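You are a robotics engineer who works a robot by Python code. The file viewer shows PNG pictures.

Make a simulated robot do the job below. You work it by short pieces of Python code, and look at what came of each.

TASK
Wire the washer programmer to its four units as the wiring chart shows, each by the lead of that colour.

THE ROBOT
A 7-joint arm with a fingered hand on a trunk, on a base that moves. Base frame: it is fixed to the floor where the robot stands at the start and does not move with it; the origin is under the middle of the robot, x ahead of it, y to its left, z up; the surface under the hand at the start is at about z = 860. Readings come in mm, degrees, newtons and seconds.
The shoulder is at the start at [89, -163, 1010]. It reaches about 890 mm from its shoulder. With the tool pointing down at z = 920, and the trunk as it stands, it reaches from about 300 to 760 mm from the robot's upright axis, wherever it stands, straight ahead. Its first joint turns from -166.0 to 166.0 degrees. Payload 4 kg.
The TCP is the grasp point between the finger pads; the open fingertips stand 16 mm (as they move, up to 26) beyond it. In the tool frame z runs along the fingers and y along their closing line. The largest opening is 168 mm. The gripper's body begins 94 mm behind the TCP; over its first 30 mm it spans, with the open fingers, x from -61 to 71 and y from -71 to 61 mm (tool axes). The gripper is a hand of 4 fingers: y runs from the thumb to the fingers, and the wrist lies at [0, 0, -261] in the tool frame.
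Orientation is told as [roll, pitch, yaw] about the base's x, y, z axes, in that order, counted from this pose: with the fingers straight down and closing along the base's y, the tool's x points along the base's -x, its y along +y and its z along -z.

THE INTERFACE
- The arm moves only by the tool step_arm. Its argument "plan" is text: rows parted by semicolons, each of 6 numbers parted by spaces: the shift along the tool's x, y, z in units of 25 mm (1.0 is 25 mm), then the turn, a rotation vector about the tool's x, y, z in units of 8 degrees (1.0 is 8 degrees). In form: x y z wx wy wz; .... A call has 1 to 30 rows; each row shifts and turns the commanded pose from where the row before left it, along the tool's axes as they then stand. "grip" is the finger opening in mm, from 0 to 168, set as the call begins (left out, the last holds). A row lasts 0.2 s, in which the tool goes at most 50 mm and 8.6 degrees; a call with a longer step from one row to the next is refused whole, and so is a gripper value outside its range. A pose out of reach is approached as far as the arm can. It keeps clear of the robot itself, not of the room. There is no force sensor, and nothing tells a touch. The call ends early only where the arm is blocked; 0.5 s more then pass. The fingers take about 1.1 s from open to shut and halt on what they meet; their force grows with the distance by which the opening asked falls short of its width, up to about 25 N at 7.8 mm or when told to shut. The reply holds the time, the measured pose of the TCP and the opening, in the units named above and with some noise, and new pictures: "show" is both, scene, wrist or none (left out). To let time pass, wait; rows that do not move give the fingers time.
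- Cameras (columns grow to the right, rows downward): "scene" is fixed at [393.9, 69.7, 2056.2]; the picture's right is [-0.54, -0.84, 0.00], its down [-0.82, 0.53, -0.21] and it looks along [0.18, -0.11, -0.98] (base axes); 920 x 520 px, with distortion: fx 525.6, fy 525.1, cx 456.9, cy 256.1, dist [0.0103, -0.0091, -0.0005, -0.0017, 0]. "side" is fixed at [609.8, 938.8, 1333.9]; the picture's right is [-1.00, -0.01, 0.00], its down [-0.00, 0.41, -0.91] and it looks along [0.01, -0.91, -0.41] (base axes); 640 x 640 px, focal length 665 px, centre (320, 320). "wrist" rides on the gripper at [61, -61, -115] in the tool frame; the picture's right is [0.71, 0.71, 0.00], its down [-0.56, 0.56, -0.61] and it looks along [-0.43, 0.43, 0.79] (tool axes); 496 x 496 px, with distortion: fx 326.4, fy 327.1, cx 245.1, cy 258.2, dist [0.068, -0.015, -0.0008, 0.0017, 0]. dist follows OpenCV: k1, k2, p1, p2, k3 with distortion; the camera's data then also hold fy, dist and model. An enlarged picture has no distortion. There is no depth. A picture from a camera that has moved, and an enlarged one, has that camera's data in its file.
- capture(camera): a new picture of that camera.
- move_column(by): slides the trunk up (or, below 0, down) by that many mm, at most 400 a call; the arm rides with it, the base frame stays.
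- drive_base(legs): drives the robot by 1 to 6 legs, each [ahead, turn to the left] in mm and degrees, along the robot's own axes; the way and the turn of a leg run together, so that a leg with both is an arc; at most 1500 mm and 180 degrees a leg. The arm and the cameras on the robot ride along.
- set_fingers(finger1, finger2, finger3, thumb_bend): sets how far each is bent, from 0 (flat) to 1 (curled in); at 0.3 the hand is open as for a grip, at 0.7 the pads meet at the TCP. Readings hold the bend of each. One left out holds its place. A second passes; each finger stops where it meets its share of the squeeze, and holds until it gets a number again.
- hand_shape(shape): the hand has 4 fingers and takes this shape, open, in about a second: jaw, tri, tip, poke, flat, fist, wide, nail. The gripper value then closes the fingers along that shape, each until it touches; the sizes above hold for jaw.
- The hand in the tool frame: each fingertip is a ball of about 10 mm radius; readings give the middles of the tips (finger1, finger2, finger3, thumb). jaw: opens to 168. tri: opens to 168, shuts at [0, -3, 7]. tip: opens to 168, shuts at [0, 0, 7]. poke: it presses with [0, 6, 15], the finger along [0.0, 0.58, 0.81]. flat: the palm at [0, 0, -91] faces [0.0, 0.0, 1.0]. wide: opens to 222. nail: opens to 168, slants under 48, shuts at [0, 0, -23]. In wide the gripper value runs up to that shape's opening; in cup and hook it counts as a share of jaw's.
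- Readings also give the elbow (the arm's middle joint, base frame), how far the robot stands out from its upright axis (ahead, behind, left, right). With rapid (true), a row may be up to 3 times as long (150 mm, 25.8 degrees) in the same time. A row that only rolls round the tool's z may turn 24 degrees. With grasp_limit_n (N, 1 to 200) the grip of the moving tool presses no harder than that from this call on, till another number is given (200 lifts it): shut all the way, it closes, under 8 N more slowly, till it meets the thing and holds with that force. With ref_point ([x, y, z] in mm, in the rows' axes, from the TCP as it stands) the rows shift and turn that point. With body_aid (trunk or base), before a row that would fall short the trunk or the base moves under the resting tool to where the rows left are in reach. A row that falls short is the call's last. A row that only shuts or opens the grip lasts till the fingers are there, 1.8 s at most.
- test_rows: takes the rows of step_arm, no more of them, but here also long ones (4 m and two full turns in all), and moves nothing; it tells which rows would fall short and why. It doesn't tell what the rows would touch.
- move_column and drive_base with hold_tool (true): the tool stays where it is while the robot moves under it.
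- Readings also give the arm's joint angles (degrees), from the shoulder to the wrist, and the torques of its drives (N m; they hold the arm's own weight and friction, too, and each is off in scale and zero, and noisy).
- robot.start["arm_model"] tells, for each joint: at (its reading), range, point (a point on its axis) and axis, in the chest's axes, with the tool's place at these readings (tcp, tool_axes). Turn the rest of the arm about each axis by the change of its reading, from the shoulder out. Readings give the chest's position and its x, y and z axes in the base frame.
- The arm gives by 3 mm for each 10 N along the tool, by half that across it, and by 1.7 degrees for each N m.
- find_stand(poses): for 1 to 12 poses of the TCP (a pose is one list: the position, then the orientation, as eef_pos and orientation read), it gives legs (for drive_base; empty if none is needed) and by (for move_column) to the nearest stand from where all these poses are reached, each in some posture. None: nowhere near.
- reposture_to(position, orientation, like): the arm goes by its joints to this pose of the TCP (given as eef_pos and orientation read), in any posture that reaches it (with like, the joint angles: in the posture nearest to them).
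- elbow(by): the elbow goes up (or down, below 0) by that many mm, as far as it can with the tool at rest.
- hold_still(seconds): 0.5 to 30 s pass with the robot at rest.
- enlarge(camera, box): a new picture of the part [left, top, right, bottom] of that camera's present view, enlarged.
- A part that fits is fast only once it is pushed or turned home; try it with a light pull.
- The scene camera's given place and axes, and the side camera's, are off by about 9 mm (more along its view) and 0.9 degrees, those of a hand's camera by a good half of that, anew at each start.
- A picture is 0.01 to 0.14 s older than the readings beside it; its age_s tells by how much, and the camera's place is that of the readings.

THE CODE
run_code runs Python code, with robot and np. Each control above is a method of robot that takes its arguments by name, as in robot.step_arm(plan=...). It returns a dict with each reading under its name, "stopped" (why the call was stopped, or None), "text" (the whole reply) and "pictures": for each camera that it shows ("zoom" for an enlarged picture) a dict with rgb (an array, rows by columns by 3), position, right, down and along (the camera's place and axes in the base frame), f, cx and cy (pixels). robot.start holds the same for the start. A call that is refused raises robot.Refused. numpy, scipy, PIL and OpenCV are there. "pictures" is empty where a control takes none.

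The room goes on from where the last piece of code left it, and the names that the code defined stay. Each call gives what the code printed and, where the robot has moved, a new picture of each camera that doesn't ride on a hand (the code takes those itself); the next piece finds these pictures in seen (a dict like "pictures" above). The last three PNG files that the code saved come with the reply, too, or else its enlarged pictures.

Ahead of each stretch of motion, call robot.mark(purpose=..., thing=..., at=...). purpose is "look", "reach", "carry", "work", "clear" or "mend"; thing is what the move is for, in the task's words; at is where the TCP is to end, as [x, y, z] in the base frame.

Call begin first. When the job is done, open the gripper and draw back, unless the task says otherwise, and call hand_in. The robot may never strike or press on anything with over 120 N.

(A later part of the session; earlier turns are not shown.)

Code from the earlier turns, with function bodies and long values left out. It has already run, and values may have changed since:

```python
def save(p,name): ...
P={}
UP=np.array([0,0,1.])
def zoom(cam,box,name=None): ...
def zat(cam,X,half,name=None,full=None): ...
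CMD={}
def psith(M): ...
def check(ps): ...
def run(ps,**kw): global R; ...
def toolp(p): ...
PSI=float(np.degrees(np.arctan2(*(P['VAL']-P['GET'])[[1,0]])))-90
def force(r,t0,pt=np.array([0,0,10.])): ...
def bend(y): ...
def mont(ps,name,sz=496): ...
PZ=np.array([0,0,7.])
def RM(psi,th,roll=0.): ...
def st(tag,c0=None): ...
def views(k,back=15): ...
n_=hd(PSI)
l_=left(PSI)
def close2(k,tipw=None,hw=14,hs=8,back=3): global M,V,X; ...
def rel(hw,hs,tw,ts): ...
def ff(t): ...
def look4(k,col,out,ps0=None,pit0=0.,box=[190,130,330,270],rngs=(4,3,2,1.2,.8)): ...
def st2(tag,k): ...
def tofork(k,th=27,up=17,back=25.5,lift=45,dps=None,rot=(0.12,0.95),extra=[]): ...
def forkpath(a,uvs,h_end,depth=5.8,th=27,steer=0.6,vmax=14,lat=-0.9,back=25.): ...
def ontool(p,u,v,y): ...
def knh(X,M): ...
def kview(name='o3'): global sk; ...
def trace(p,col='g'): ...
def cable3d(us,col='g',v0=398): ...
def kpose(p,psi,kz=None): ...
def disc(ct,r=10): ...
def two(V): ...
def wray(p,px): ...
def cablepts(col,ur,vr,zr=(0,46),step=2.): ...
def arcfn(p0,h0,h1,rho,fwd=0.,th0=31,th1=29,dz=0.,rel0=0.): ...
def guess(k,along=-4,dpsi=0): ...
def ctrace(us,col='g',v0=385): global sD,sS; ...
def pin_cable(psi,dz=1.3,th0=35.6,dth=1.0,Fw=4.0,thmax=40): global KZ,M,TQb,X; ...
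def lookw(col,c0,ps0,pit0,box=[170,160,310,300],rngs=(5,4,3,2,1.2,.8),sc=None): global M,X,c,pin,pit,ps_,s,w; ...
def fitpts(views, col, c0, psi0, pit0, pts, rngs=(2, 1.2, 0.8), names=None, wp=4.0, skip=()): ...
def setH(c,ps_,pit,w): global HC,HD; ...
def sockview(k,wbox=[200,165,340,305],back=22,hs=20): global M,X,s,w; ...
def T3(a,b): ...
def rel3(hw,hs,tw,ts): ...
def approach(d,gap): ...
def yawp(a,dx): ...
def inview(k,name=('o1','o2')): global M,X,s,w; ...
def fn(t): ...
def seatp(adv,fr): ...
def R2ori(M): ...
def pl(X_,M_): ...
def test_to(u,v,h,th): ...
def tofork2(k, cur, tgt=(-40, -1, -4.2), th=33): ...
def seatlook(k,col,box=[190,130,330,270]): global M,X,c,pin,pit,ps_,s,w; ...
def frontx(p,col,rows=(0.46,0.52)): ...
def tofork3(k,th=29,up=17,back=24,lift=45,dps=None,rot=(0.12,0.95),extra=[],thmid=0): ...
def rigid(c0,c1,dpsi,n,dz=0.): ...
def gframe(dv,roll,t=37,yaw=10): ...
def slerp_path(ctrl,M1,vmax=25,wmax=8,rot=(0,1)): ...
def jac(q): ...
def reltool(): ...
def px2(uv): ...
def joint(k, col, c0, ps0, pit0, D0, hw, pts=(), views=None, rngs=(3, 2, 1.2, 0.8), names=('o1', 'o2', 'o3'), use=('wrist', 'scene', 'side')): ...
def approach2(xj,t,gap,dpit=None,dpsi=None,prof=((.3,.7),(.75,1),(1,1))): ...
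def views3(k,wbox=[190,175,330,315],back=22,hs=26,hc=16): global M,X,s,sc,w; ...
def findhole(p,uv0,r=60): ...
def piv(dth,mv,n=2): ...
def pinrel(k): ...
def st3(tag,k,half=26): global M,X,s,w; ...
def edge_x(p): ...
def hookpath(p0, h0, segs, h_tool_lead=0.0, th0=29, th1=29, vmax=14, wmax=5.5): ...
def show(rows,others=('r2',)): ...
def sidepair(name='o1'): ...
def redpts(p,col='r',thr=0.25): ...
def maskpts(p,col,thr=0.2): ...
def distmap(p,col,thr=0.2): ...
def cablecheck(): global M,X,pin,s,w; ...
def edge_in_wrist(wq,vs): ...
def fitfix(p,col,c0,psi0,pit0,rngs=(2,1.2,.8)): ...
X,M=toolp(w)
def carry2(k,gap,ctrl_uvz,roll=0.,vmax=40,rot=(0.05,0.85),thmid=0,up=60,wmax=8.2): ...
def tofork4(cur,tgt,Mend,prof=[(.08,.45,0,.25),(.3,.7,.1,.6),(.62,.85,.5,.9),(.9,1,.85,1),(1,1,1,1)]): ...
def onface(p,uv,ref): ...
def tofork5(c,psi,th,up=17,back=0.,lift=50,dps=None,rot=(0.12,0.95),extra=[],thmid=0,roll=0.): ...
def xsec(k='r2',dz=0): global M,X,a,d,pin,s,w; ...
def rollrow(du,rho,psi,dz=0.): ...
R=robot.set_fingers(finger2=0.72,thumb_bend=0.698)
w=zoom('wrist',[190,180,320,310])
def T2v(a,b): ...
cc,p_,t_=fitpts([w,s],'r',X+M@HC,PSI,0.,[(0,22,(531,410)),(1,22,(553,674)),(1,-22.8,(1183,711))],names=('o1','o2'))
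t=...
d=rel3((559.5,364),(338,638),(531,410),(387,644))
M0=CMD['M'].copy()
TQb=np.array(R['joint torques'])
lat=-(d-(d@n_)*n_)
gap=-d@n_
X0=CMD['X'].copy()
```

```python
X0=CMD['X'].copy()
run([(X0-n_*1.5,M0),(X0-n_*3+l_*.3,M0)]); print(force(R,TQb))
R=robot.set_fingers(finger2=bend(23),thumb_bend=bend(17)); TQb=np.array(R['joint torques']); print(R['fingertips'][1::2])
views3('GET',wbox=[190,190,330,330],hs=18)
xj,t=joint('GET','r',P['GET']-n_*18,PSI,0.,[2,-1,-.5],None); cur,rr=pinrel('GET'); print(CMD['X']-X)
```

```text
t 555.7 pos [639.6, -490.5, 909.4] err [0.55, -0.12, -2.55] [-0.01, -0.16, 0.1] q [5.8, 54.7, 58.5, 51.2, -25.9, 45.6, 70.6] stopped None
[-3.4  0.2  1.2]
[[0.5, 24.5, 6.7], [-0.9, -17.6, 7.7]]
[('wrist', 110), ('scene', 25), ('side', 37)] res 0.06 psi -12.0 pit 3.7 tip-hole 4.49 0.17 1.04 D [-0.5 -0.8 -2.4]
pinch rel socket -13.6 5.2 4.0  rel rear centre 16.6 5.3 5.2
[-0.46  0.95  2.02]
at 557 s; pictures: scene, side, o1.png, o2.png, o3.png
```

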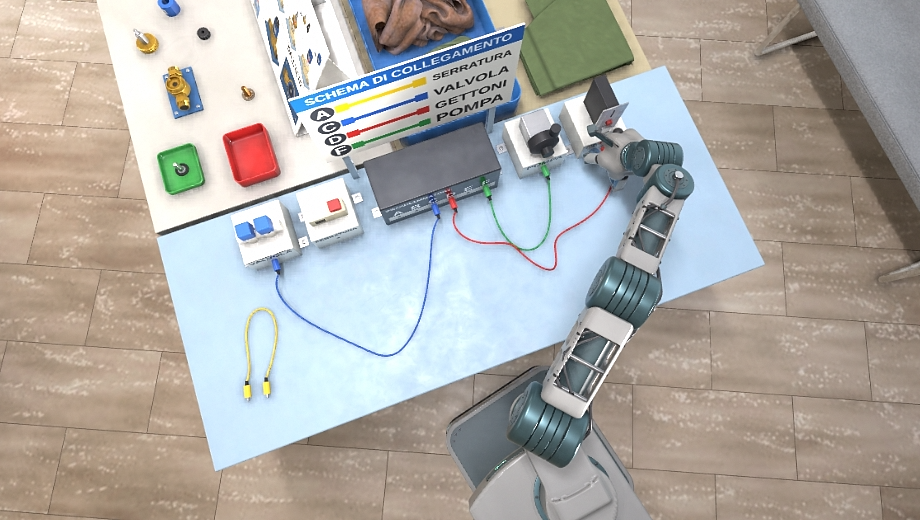

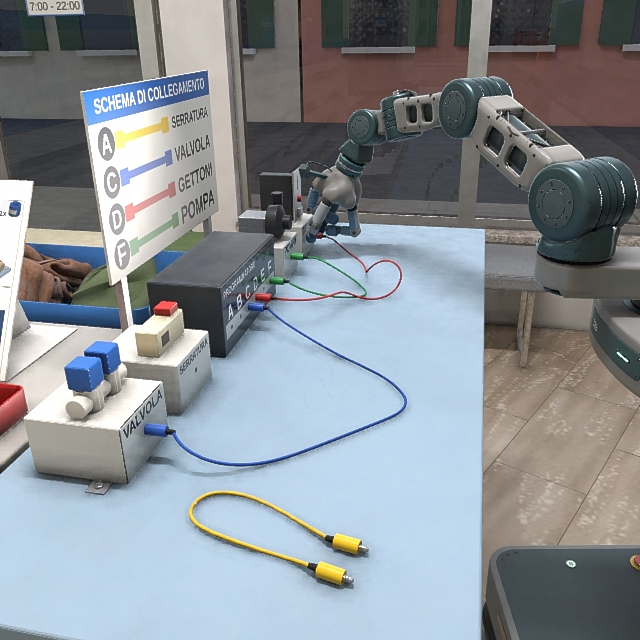

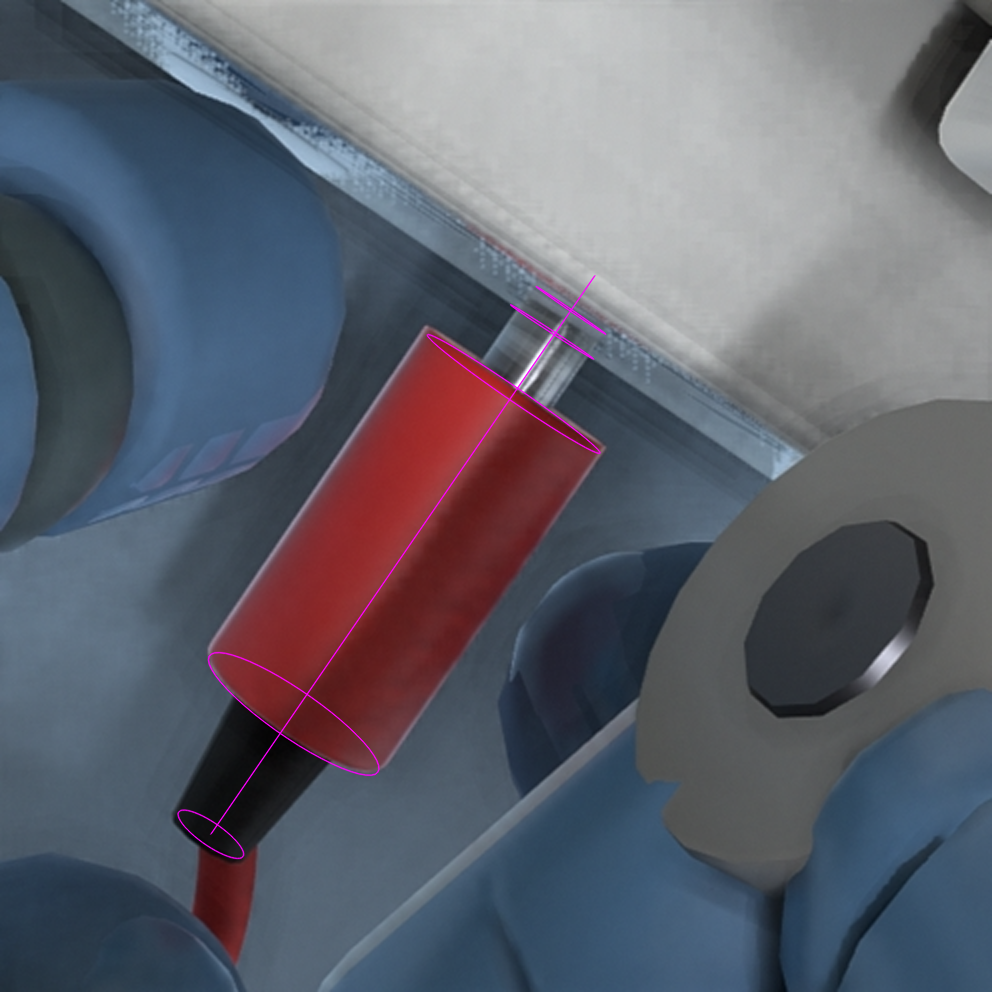

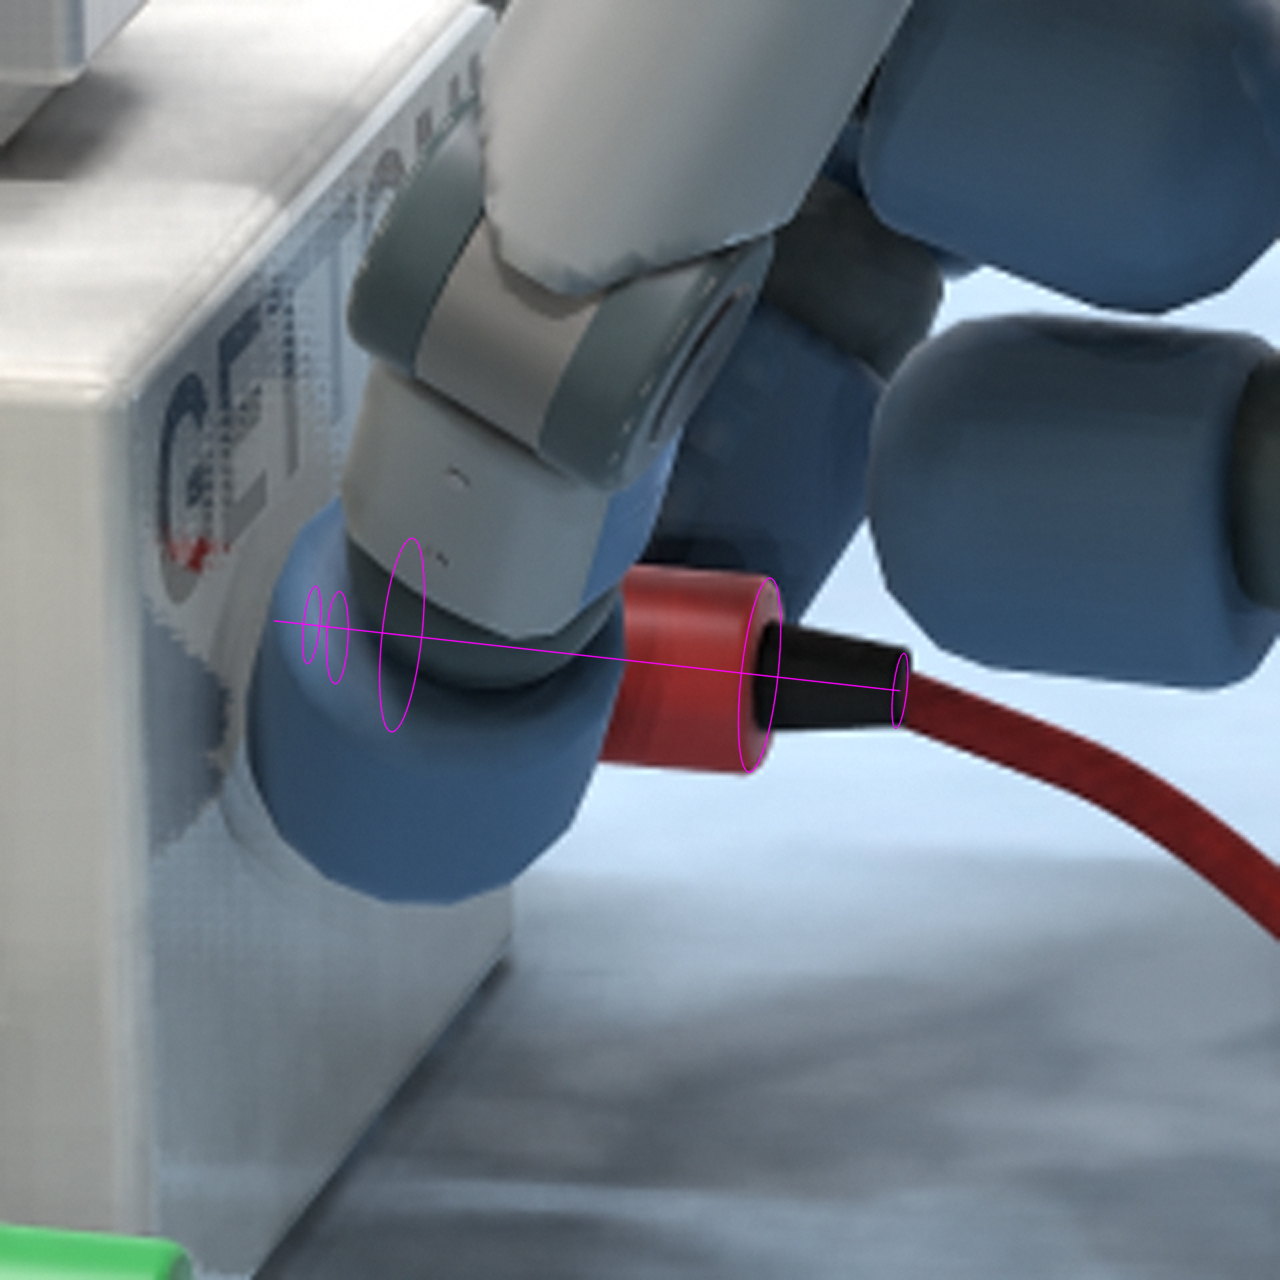

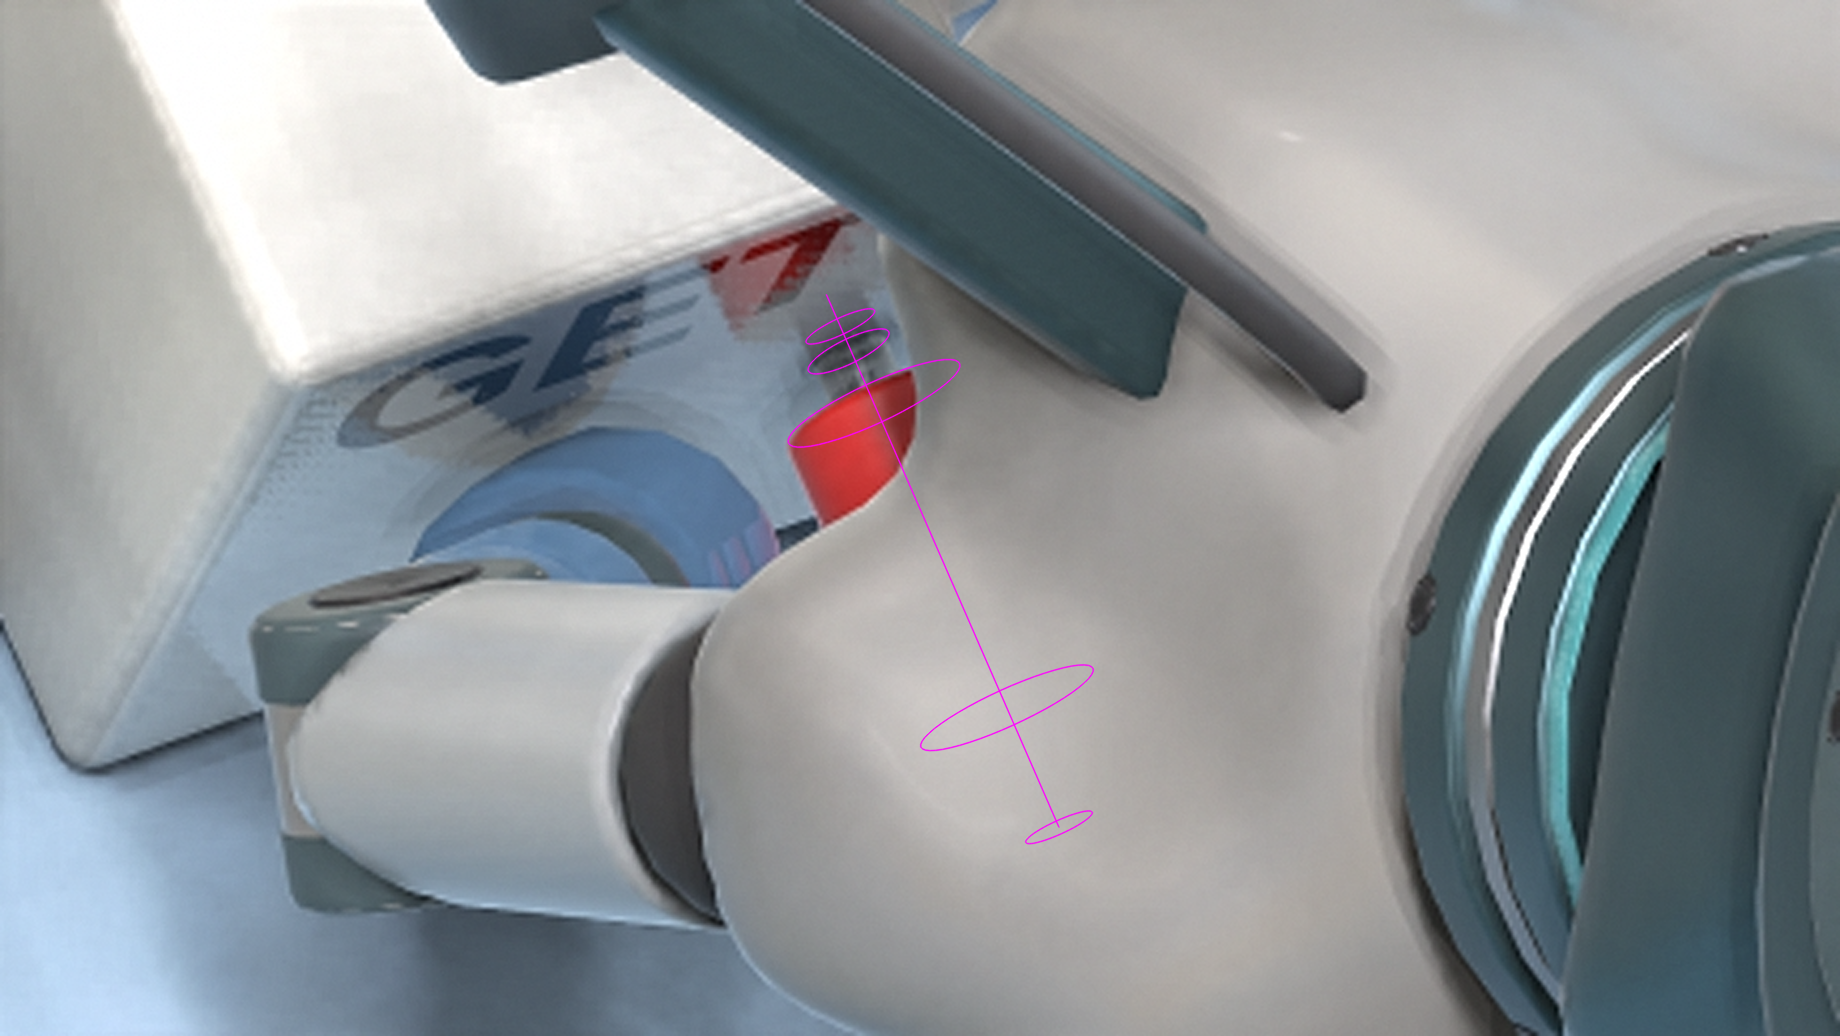

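```python
import inspect
w=zoom('wrist',[170,120,350,300]); X,M=toolp(w); s=zat('side',P['GET']-n_*18,26); sc=zat('scene',P['GET']-n_*18,26)
save(w,'o1.png'); save(s,'o2.png'); save(sc,'o3.png')
d=X+M@PZ-P['GET']; print(d@n_,d@l_,d[2]); print(psith(M)); print(xj); print(R['fingertips'])
```

```text
-13.89852154989366 4.355723727280509 1.6783525540263327
(np.float64(-18.494694279929174), np.float64(27.75981701846385))
[ 638.17 -495.91  901.69  -11.97    3.68   -0.48   -0.78   -2.36]
[[-24.2, 0.0, -52.8], [0.5, 24.5, 6.7], [-24.1, -0.3, -24.7], [-0.9, -17.6, 7.7]]
at 557 s; pictures: o1.png, o2.png, o3.png
```

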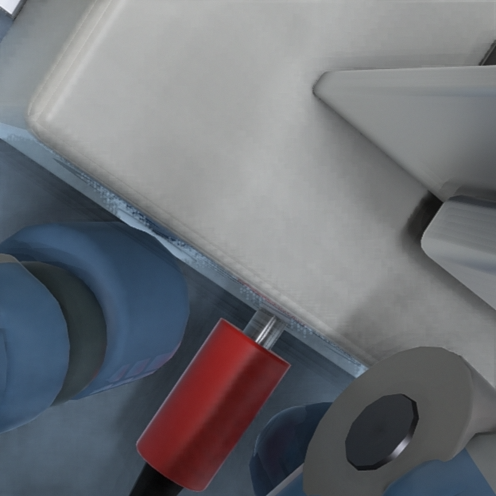

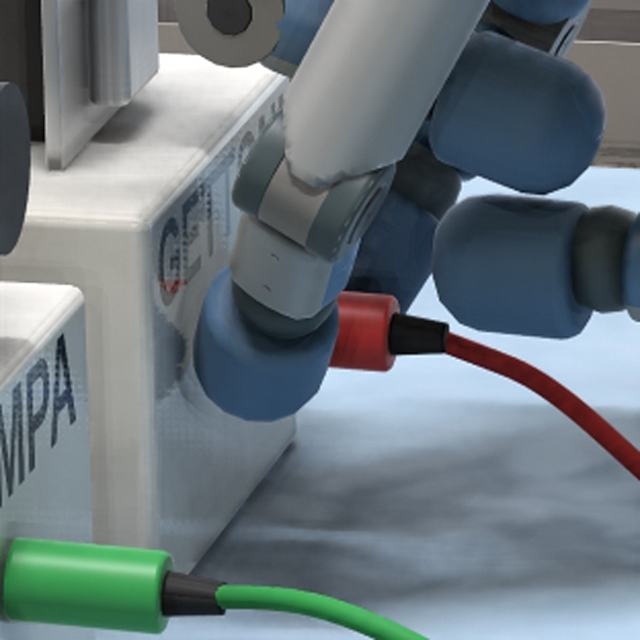

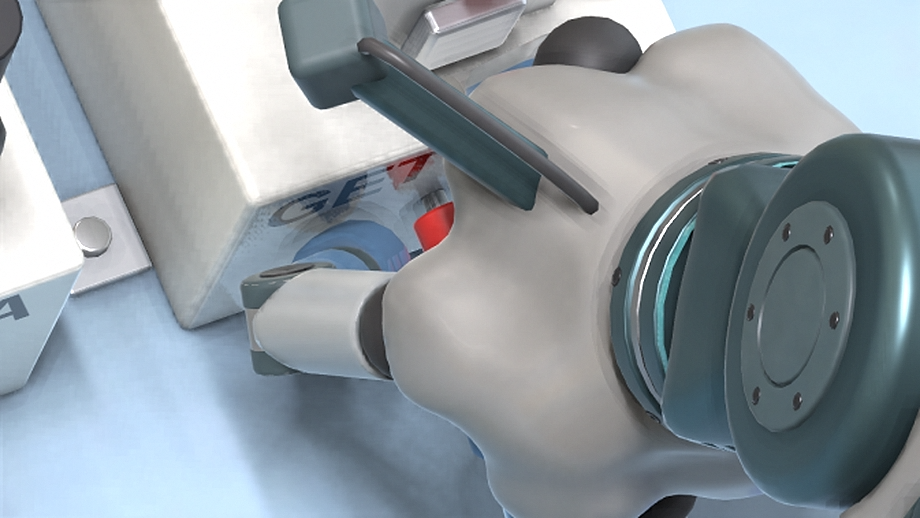

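```python
robot.mark(purpose='work',thing='red lead plug: press home in GETTONI',at=(P['GET']-n_*40).round().tolist())
rows=tofork4((-13.6,4.3,2.2),(-39.3,0,-1),RM(PSI,33,0),prof=[(.08,.25,0,.25),(.3,.45,.1,.6),(.62,.7,.5,.9),(.9,1,.85,1),(1,1,1,1)])
print(check(rows))
run(rows,grasp_limit_n=25)
TQb=np.array(R['joint torques'])
c=xj[:3].copy(); ps_=xj[3]; pit=xj[4]
r=seatlook('GET','r')
```

```text
every row is in reach
fingertips at the last pose, as now bent (base frame): [[565.0, -480.0, 936.0], [611.0, -514.0, 899.0], [580.0, -483.0, 912.0], [620.0, -473.0, 899.0]]
t 558.3 pos [612.7, -491.0, 904.2] err [0.33, -1.67, -4.22] [0.24, -0.46, 0.23] q [4.3, 63.6, 57.3, 57.6, -36.0, 38.9, 63.9] stopped None
edges [('wrist', 'body', 110), ('wrist', 'boot', 38), ('side', 'body', 79), ('side', 'boot', 3)] med res 0.046 rp 6.72
psi -12.7 pit 2.0 tip rel 4.4 -0.3 -0.1 pinch rel rear centre -10.1 -0.2 -0.3 [0.5, 24.5, 6.7] [-0.9, -17.6, 7.7]
at 558 s; pictures: scene, side, o1.png, o2.png
```

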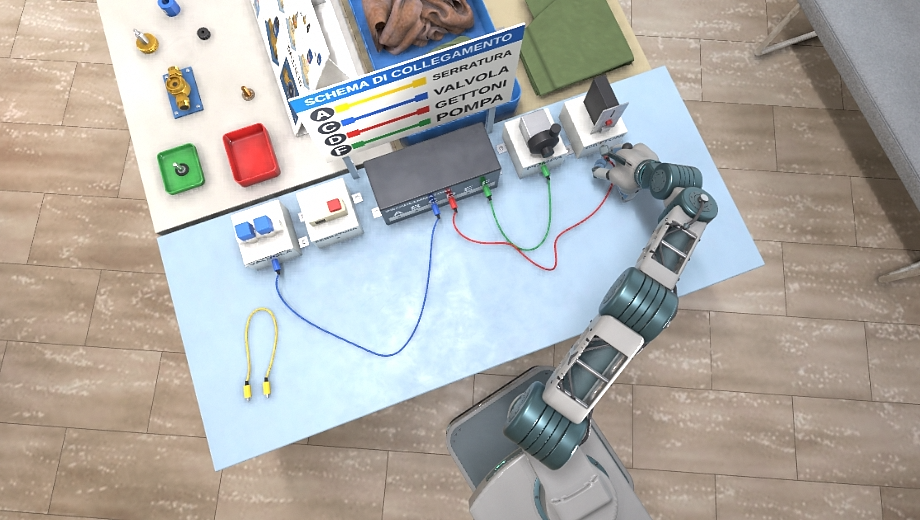

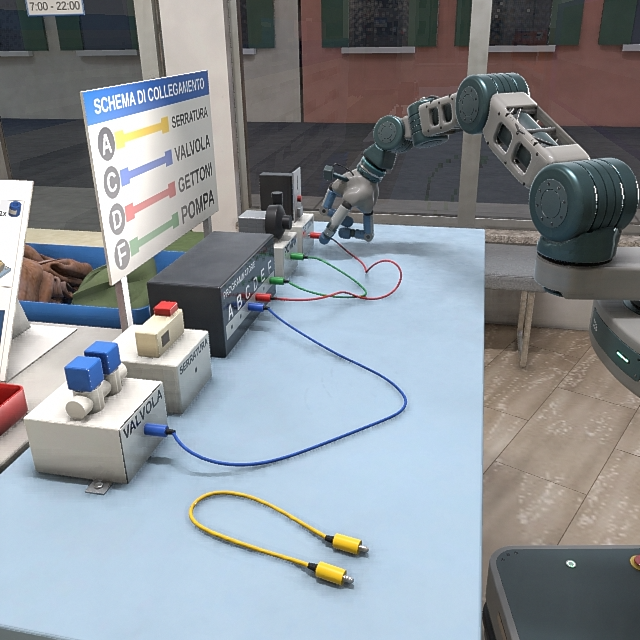

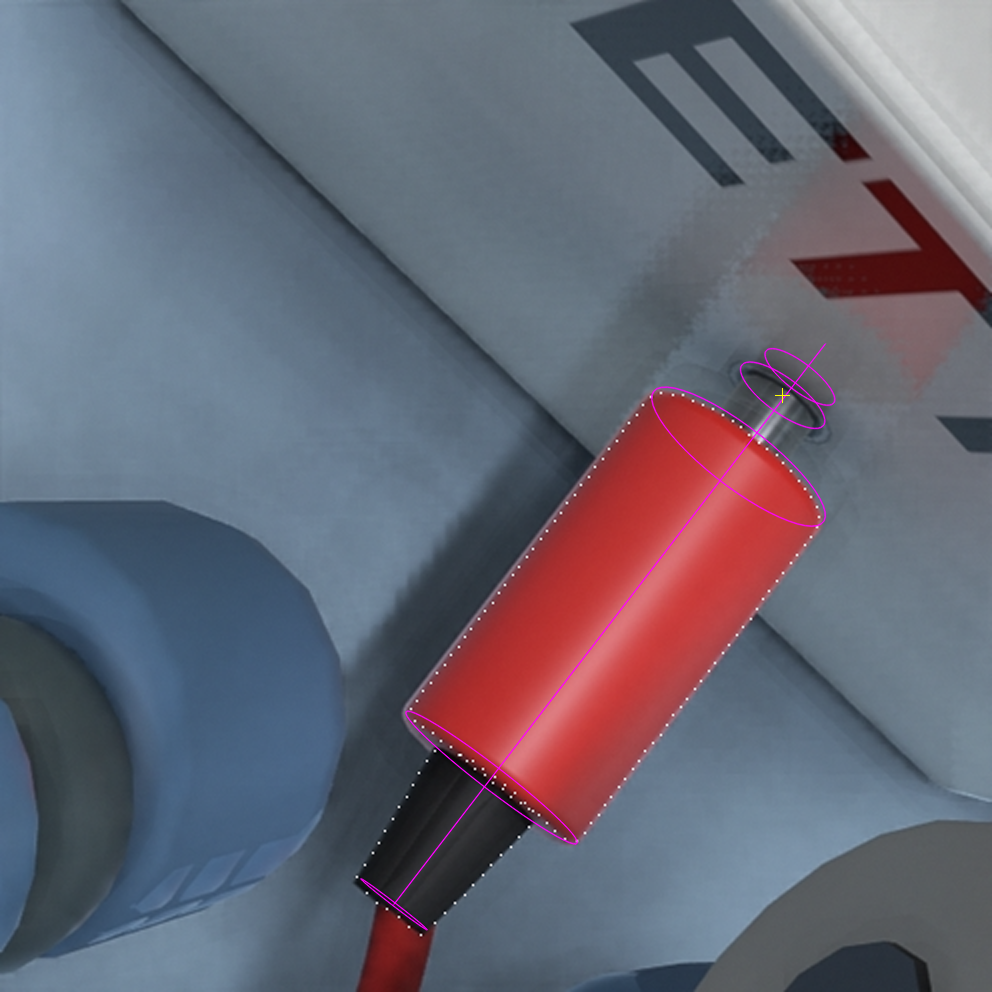

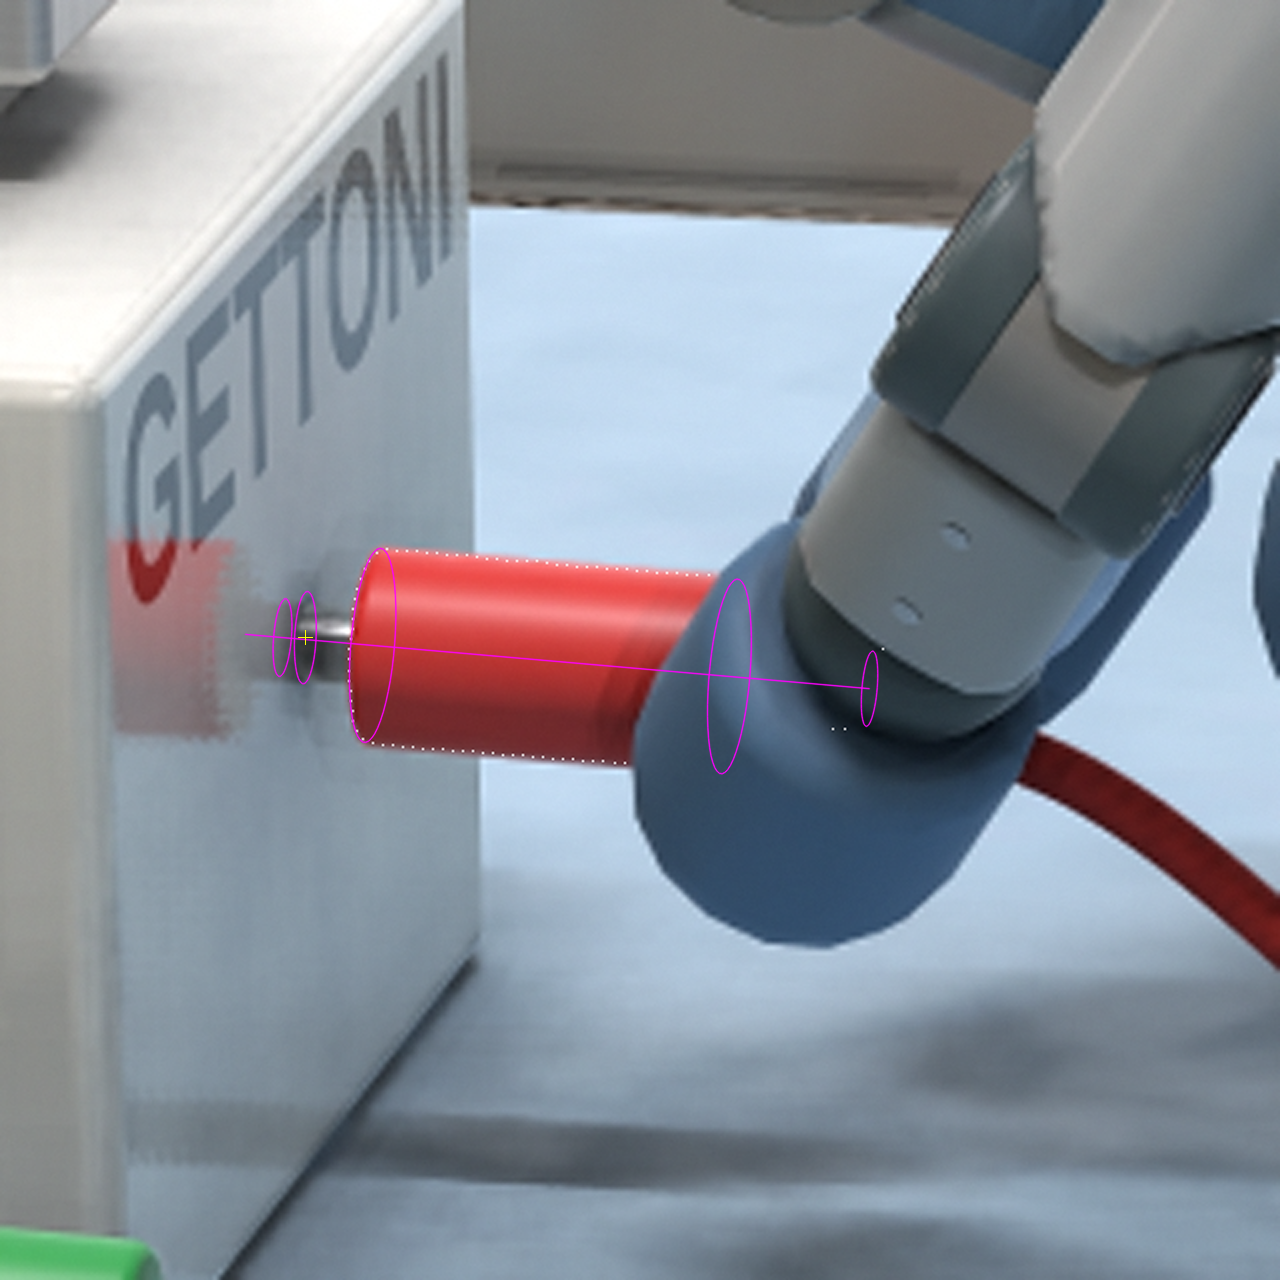

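```python
seq=[];seqs=[]
R=robot.set_fingers(finger2=bend(10),thumb_bend=bend(10))
st3('closed','GET',22)
rows=[(CMD['X']+n_*a+UP*b,CMD['M']) for a,b in [(4,0.2),(8,0.5),(11,0.8),(14,1.0),(16,1.0)]]
run(rows)
st3('pushed','GET',22)
mont(seqs[-2:],'o2',800); mont(seq[-2:],'o1',800)
```

```text
closed 559.5 pinch rel socket (wrist frame) -40.8 -0.3 -1.2 [-0.2, 13.4, 7.8] [-0.1, -12.3, 6.5] [-0.6  0.2  0.5]
t 560.9 pos [622.6, -491.2, 906.0] err [-5.39, 1.57, -3.42] [0.6, -0.03, 0.3] q [6.7, 59.5, 58.3, 55.2, -35.6, 40.3, 65.7] stopped None
pushed 560.9 pinch rel socket (wrist frame) -29.5 -0.3 -1.4 [0.2, 11.5, 5.8] [-0.2, -10.6, 8.9] [-19.4   6.3   4.7]
at 561 s; pictures: scene, side, o2.png, o1.png
```

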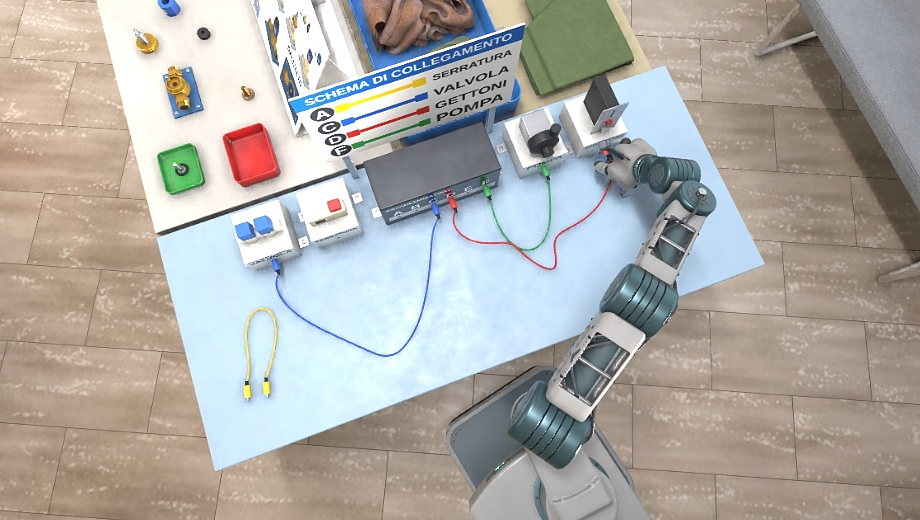

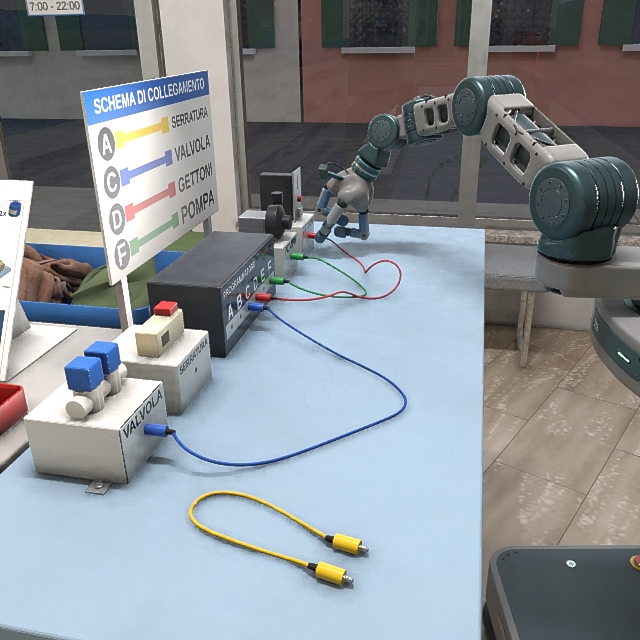

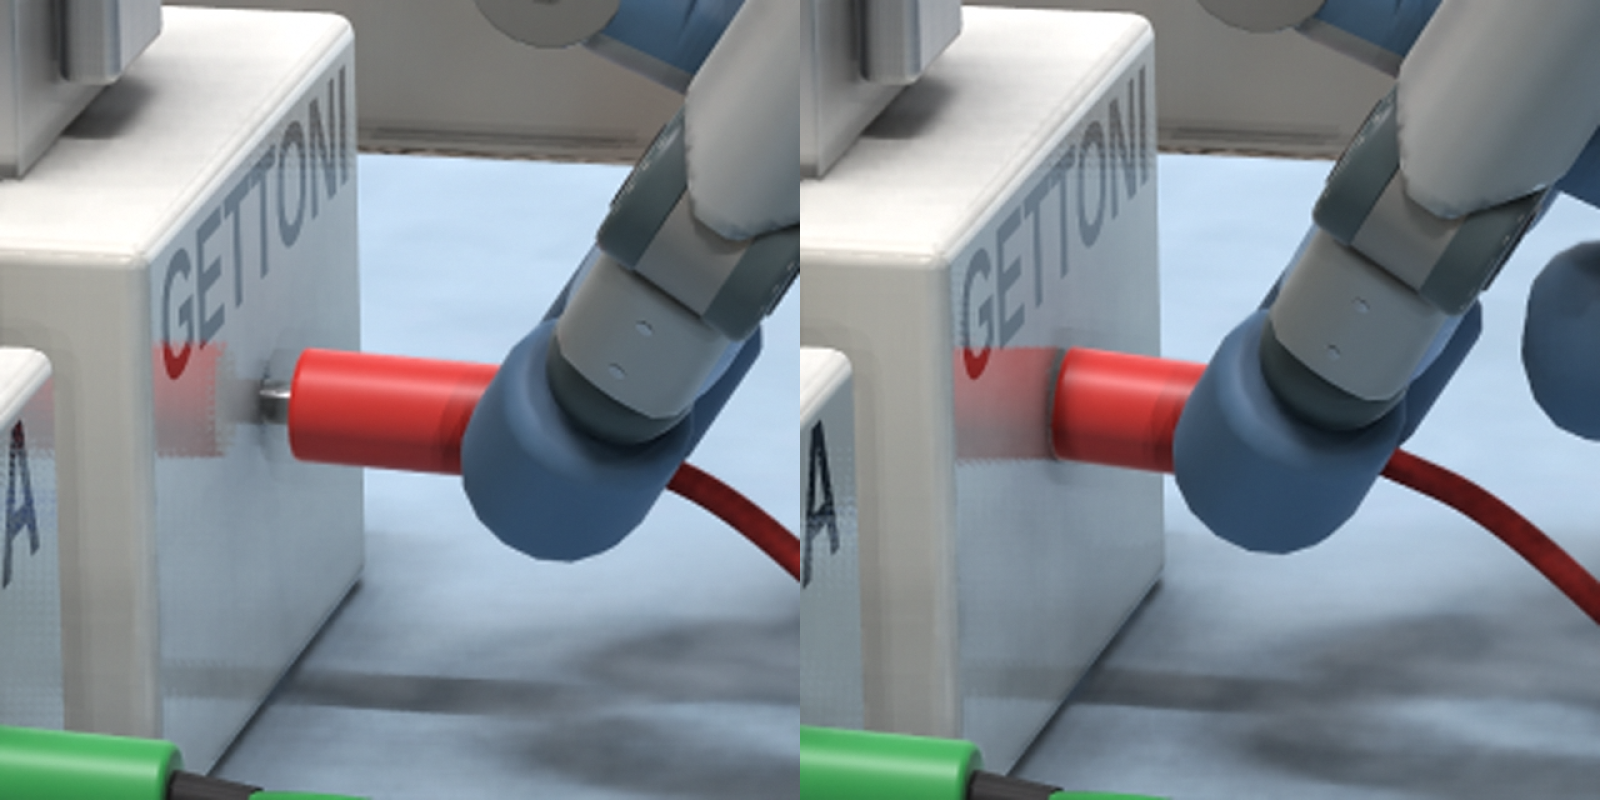

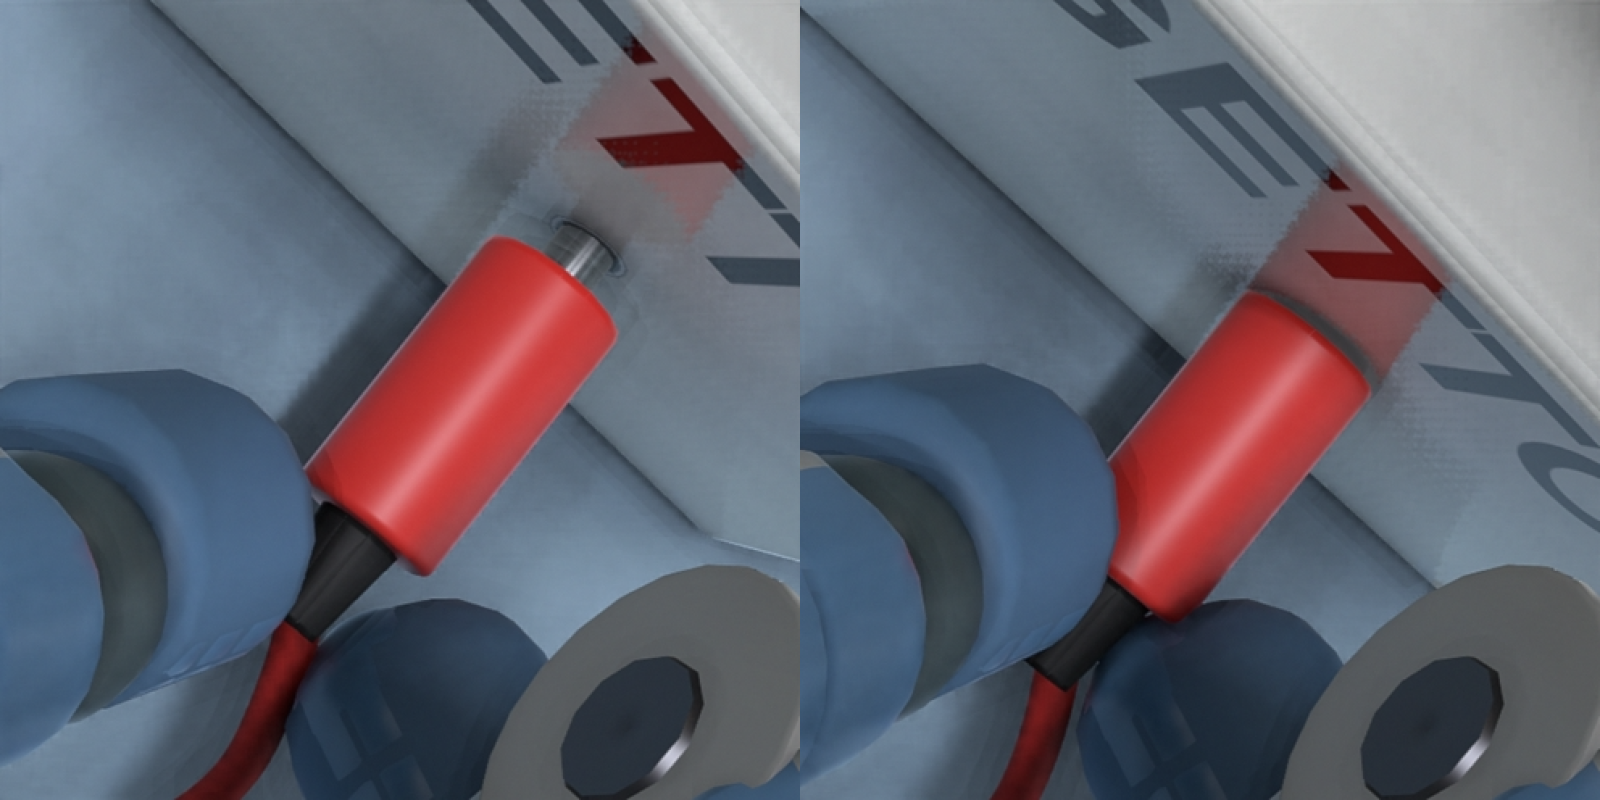

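```python
rows=[(CMD['X']+n_*a+UP*b,CMD['M']) for a,b in [(0.3,1.4),(0.5,2.8)]]
run(rows)
st3('raised','GET',22)
mont(seqs[-2:],'o2',800); mont(seq[-2:],'o1',800)
c=P['GET']-n_*13; ps_=PSI; pit=1
r=seatlook('GET','r'); mont(seqs[-2:],'o3',800)
```

```text
t 561.8 pos [629.2, -492.7, 909.4] err [0.72, 0.18, -2.82] [0.26, -0.37, 0.23] q [7.0, 58.7, 58.4, 54.6, -35.5, 40.0, 66.2] stopped None
raised 561.8 pinch rel socket (wrist frame) -21.1 1.2 1.4 [-0.7, 13.9, 7.9] [-0.4, -14.6, 5.3] [-1.8 -0.1  1.4]
edges [('wrist', 'body', 51), ('wrist', 'boot', 7), ('side', 'body', 35), ('side', 'boot', 15)] med res 0.084 rp 6.62
psi -17.2 pit -4.2 tip rel 8.8 1.5 -0.6 pinch rel rear centre 4.7 -3.2 -0.6 [-0.7, 13.9, 7.9] [-0.4, -14.6, 5.3]
at 562 s; pictures: scene, side, o1.png, o2.png, o3.png
```

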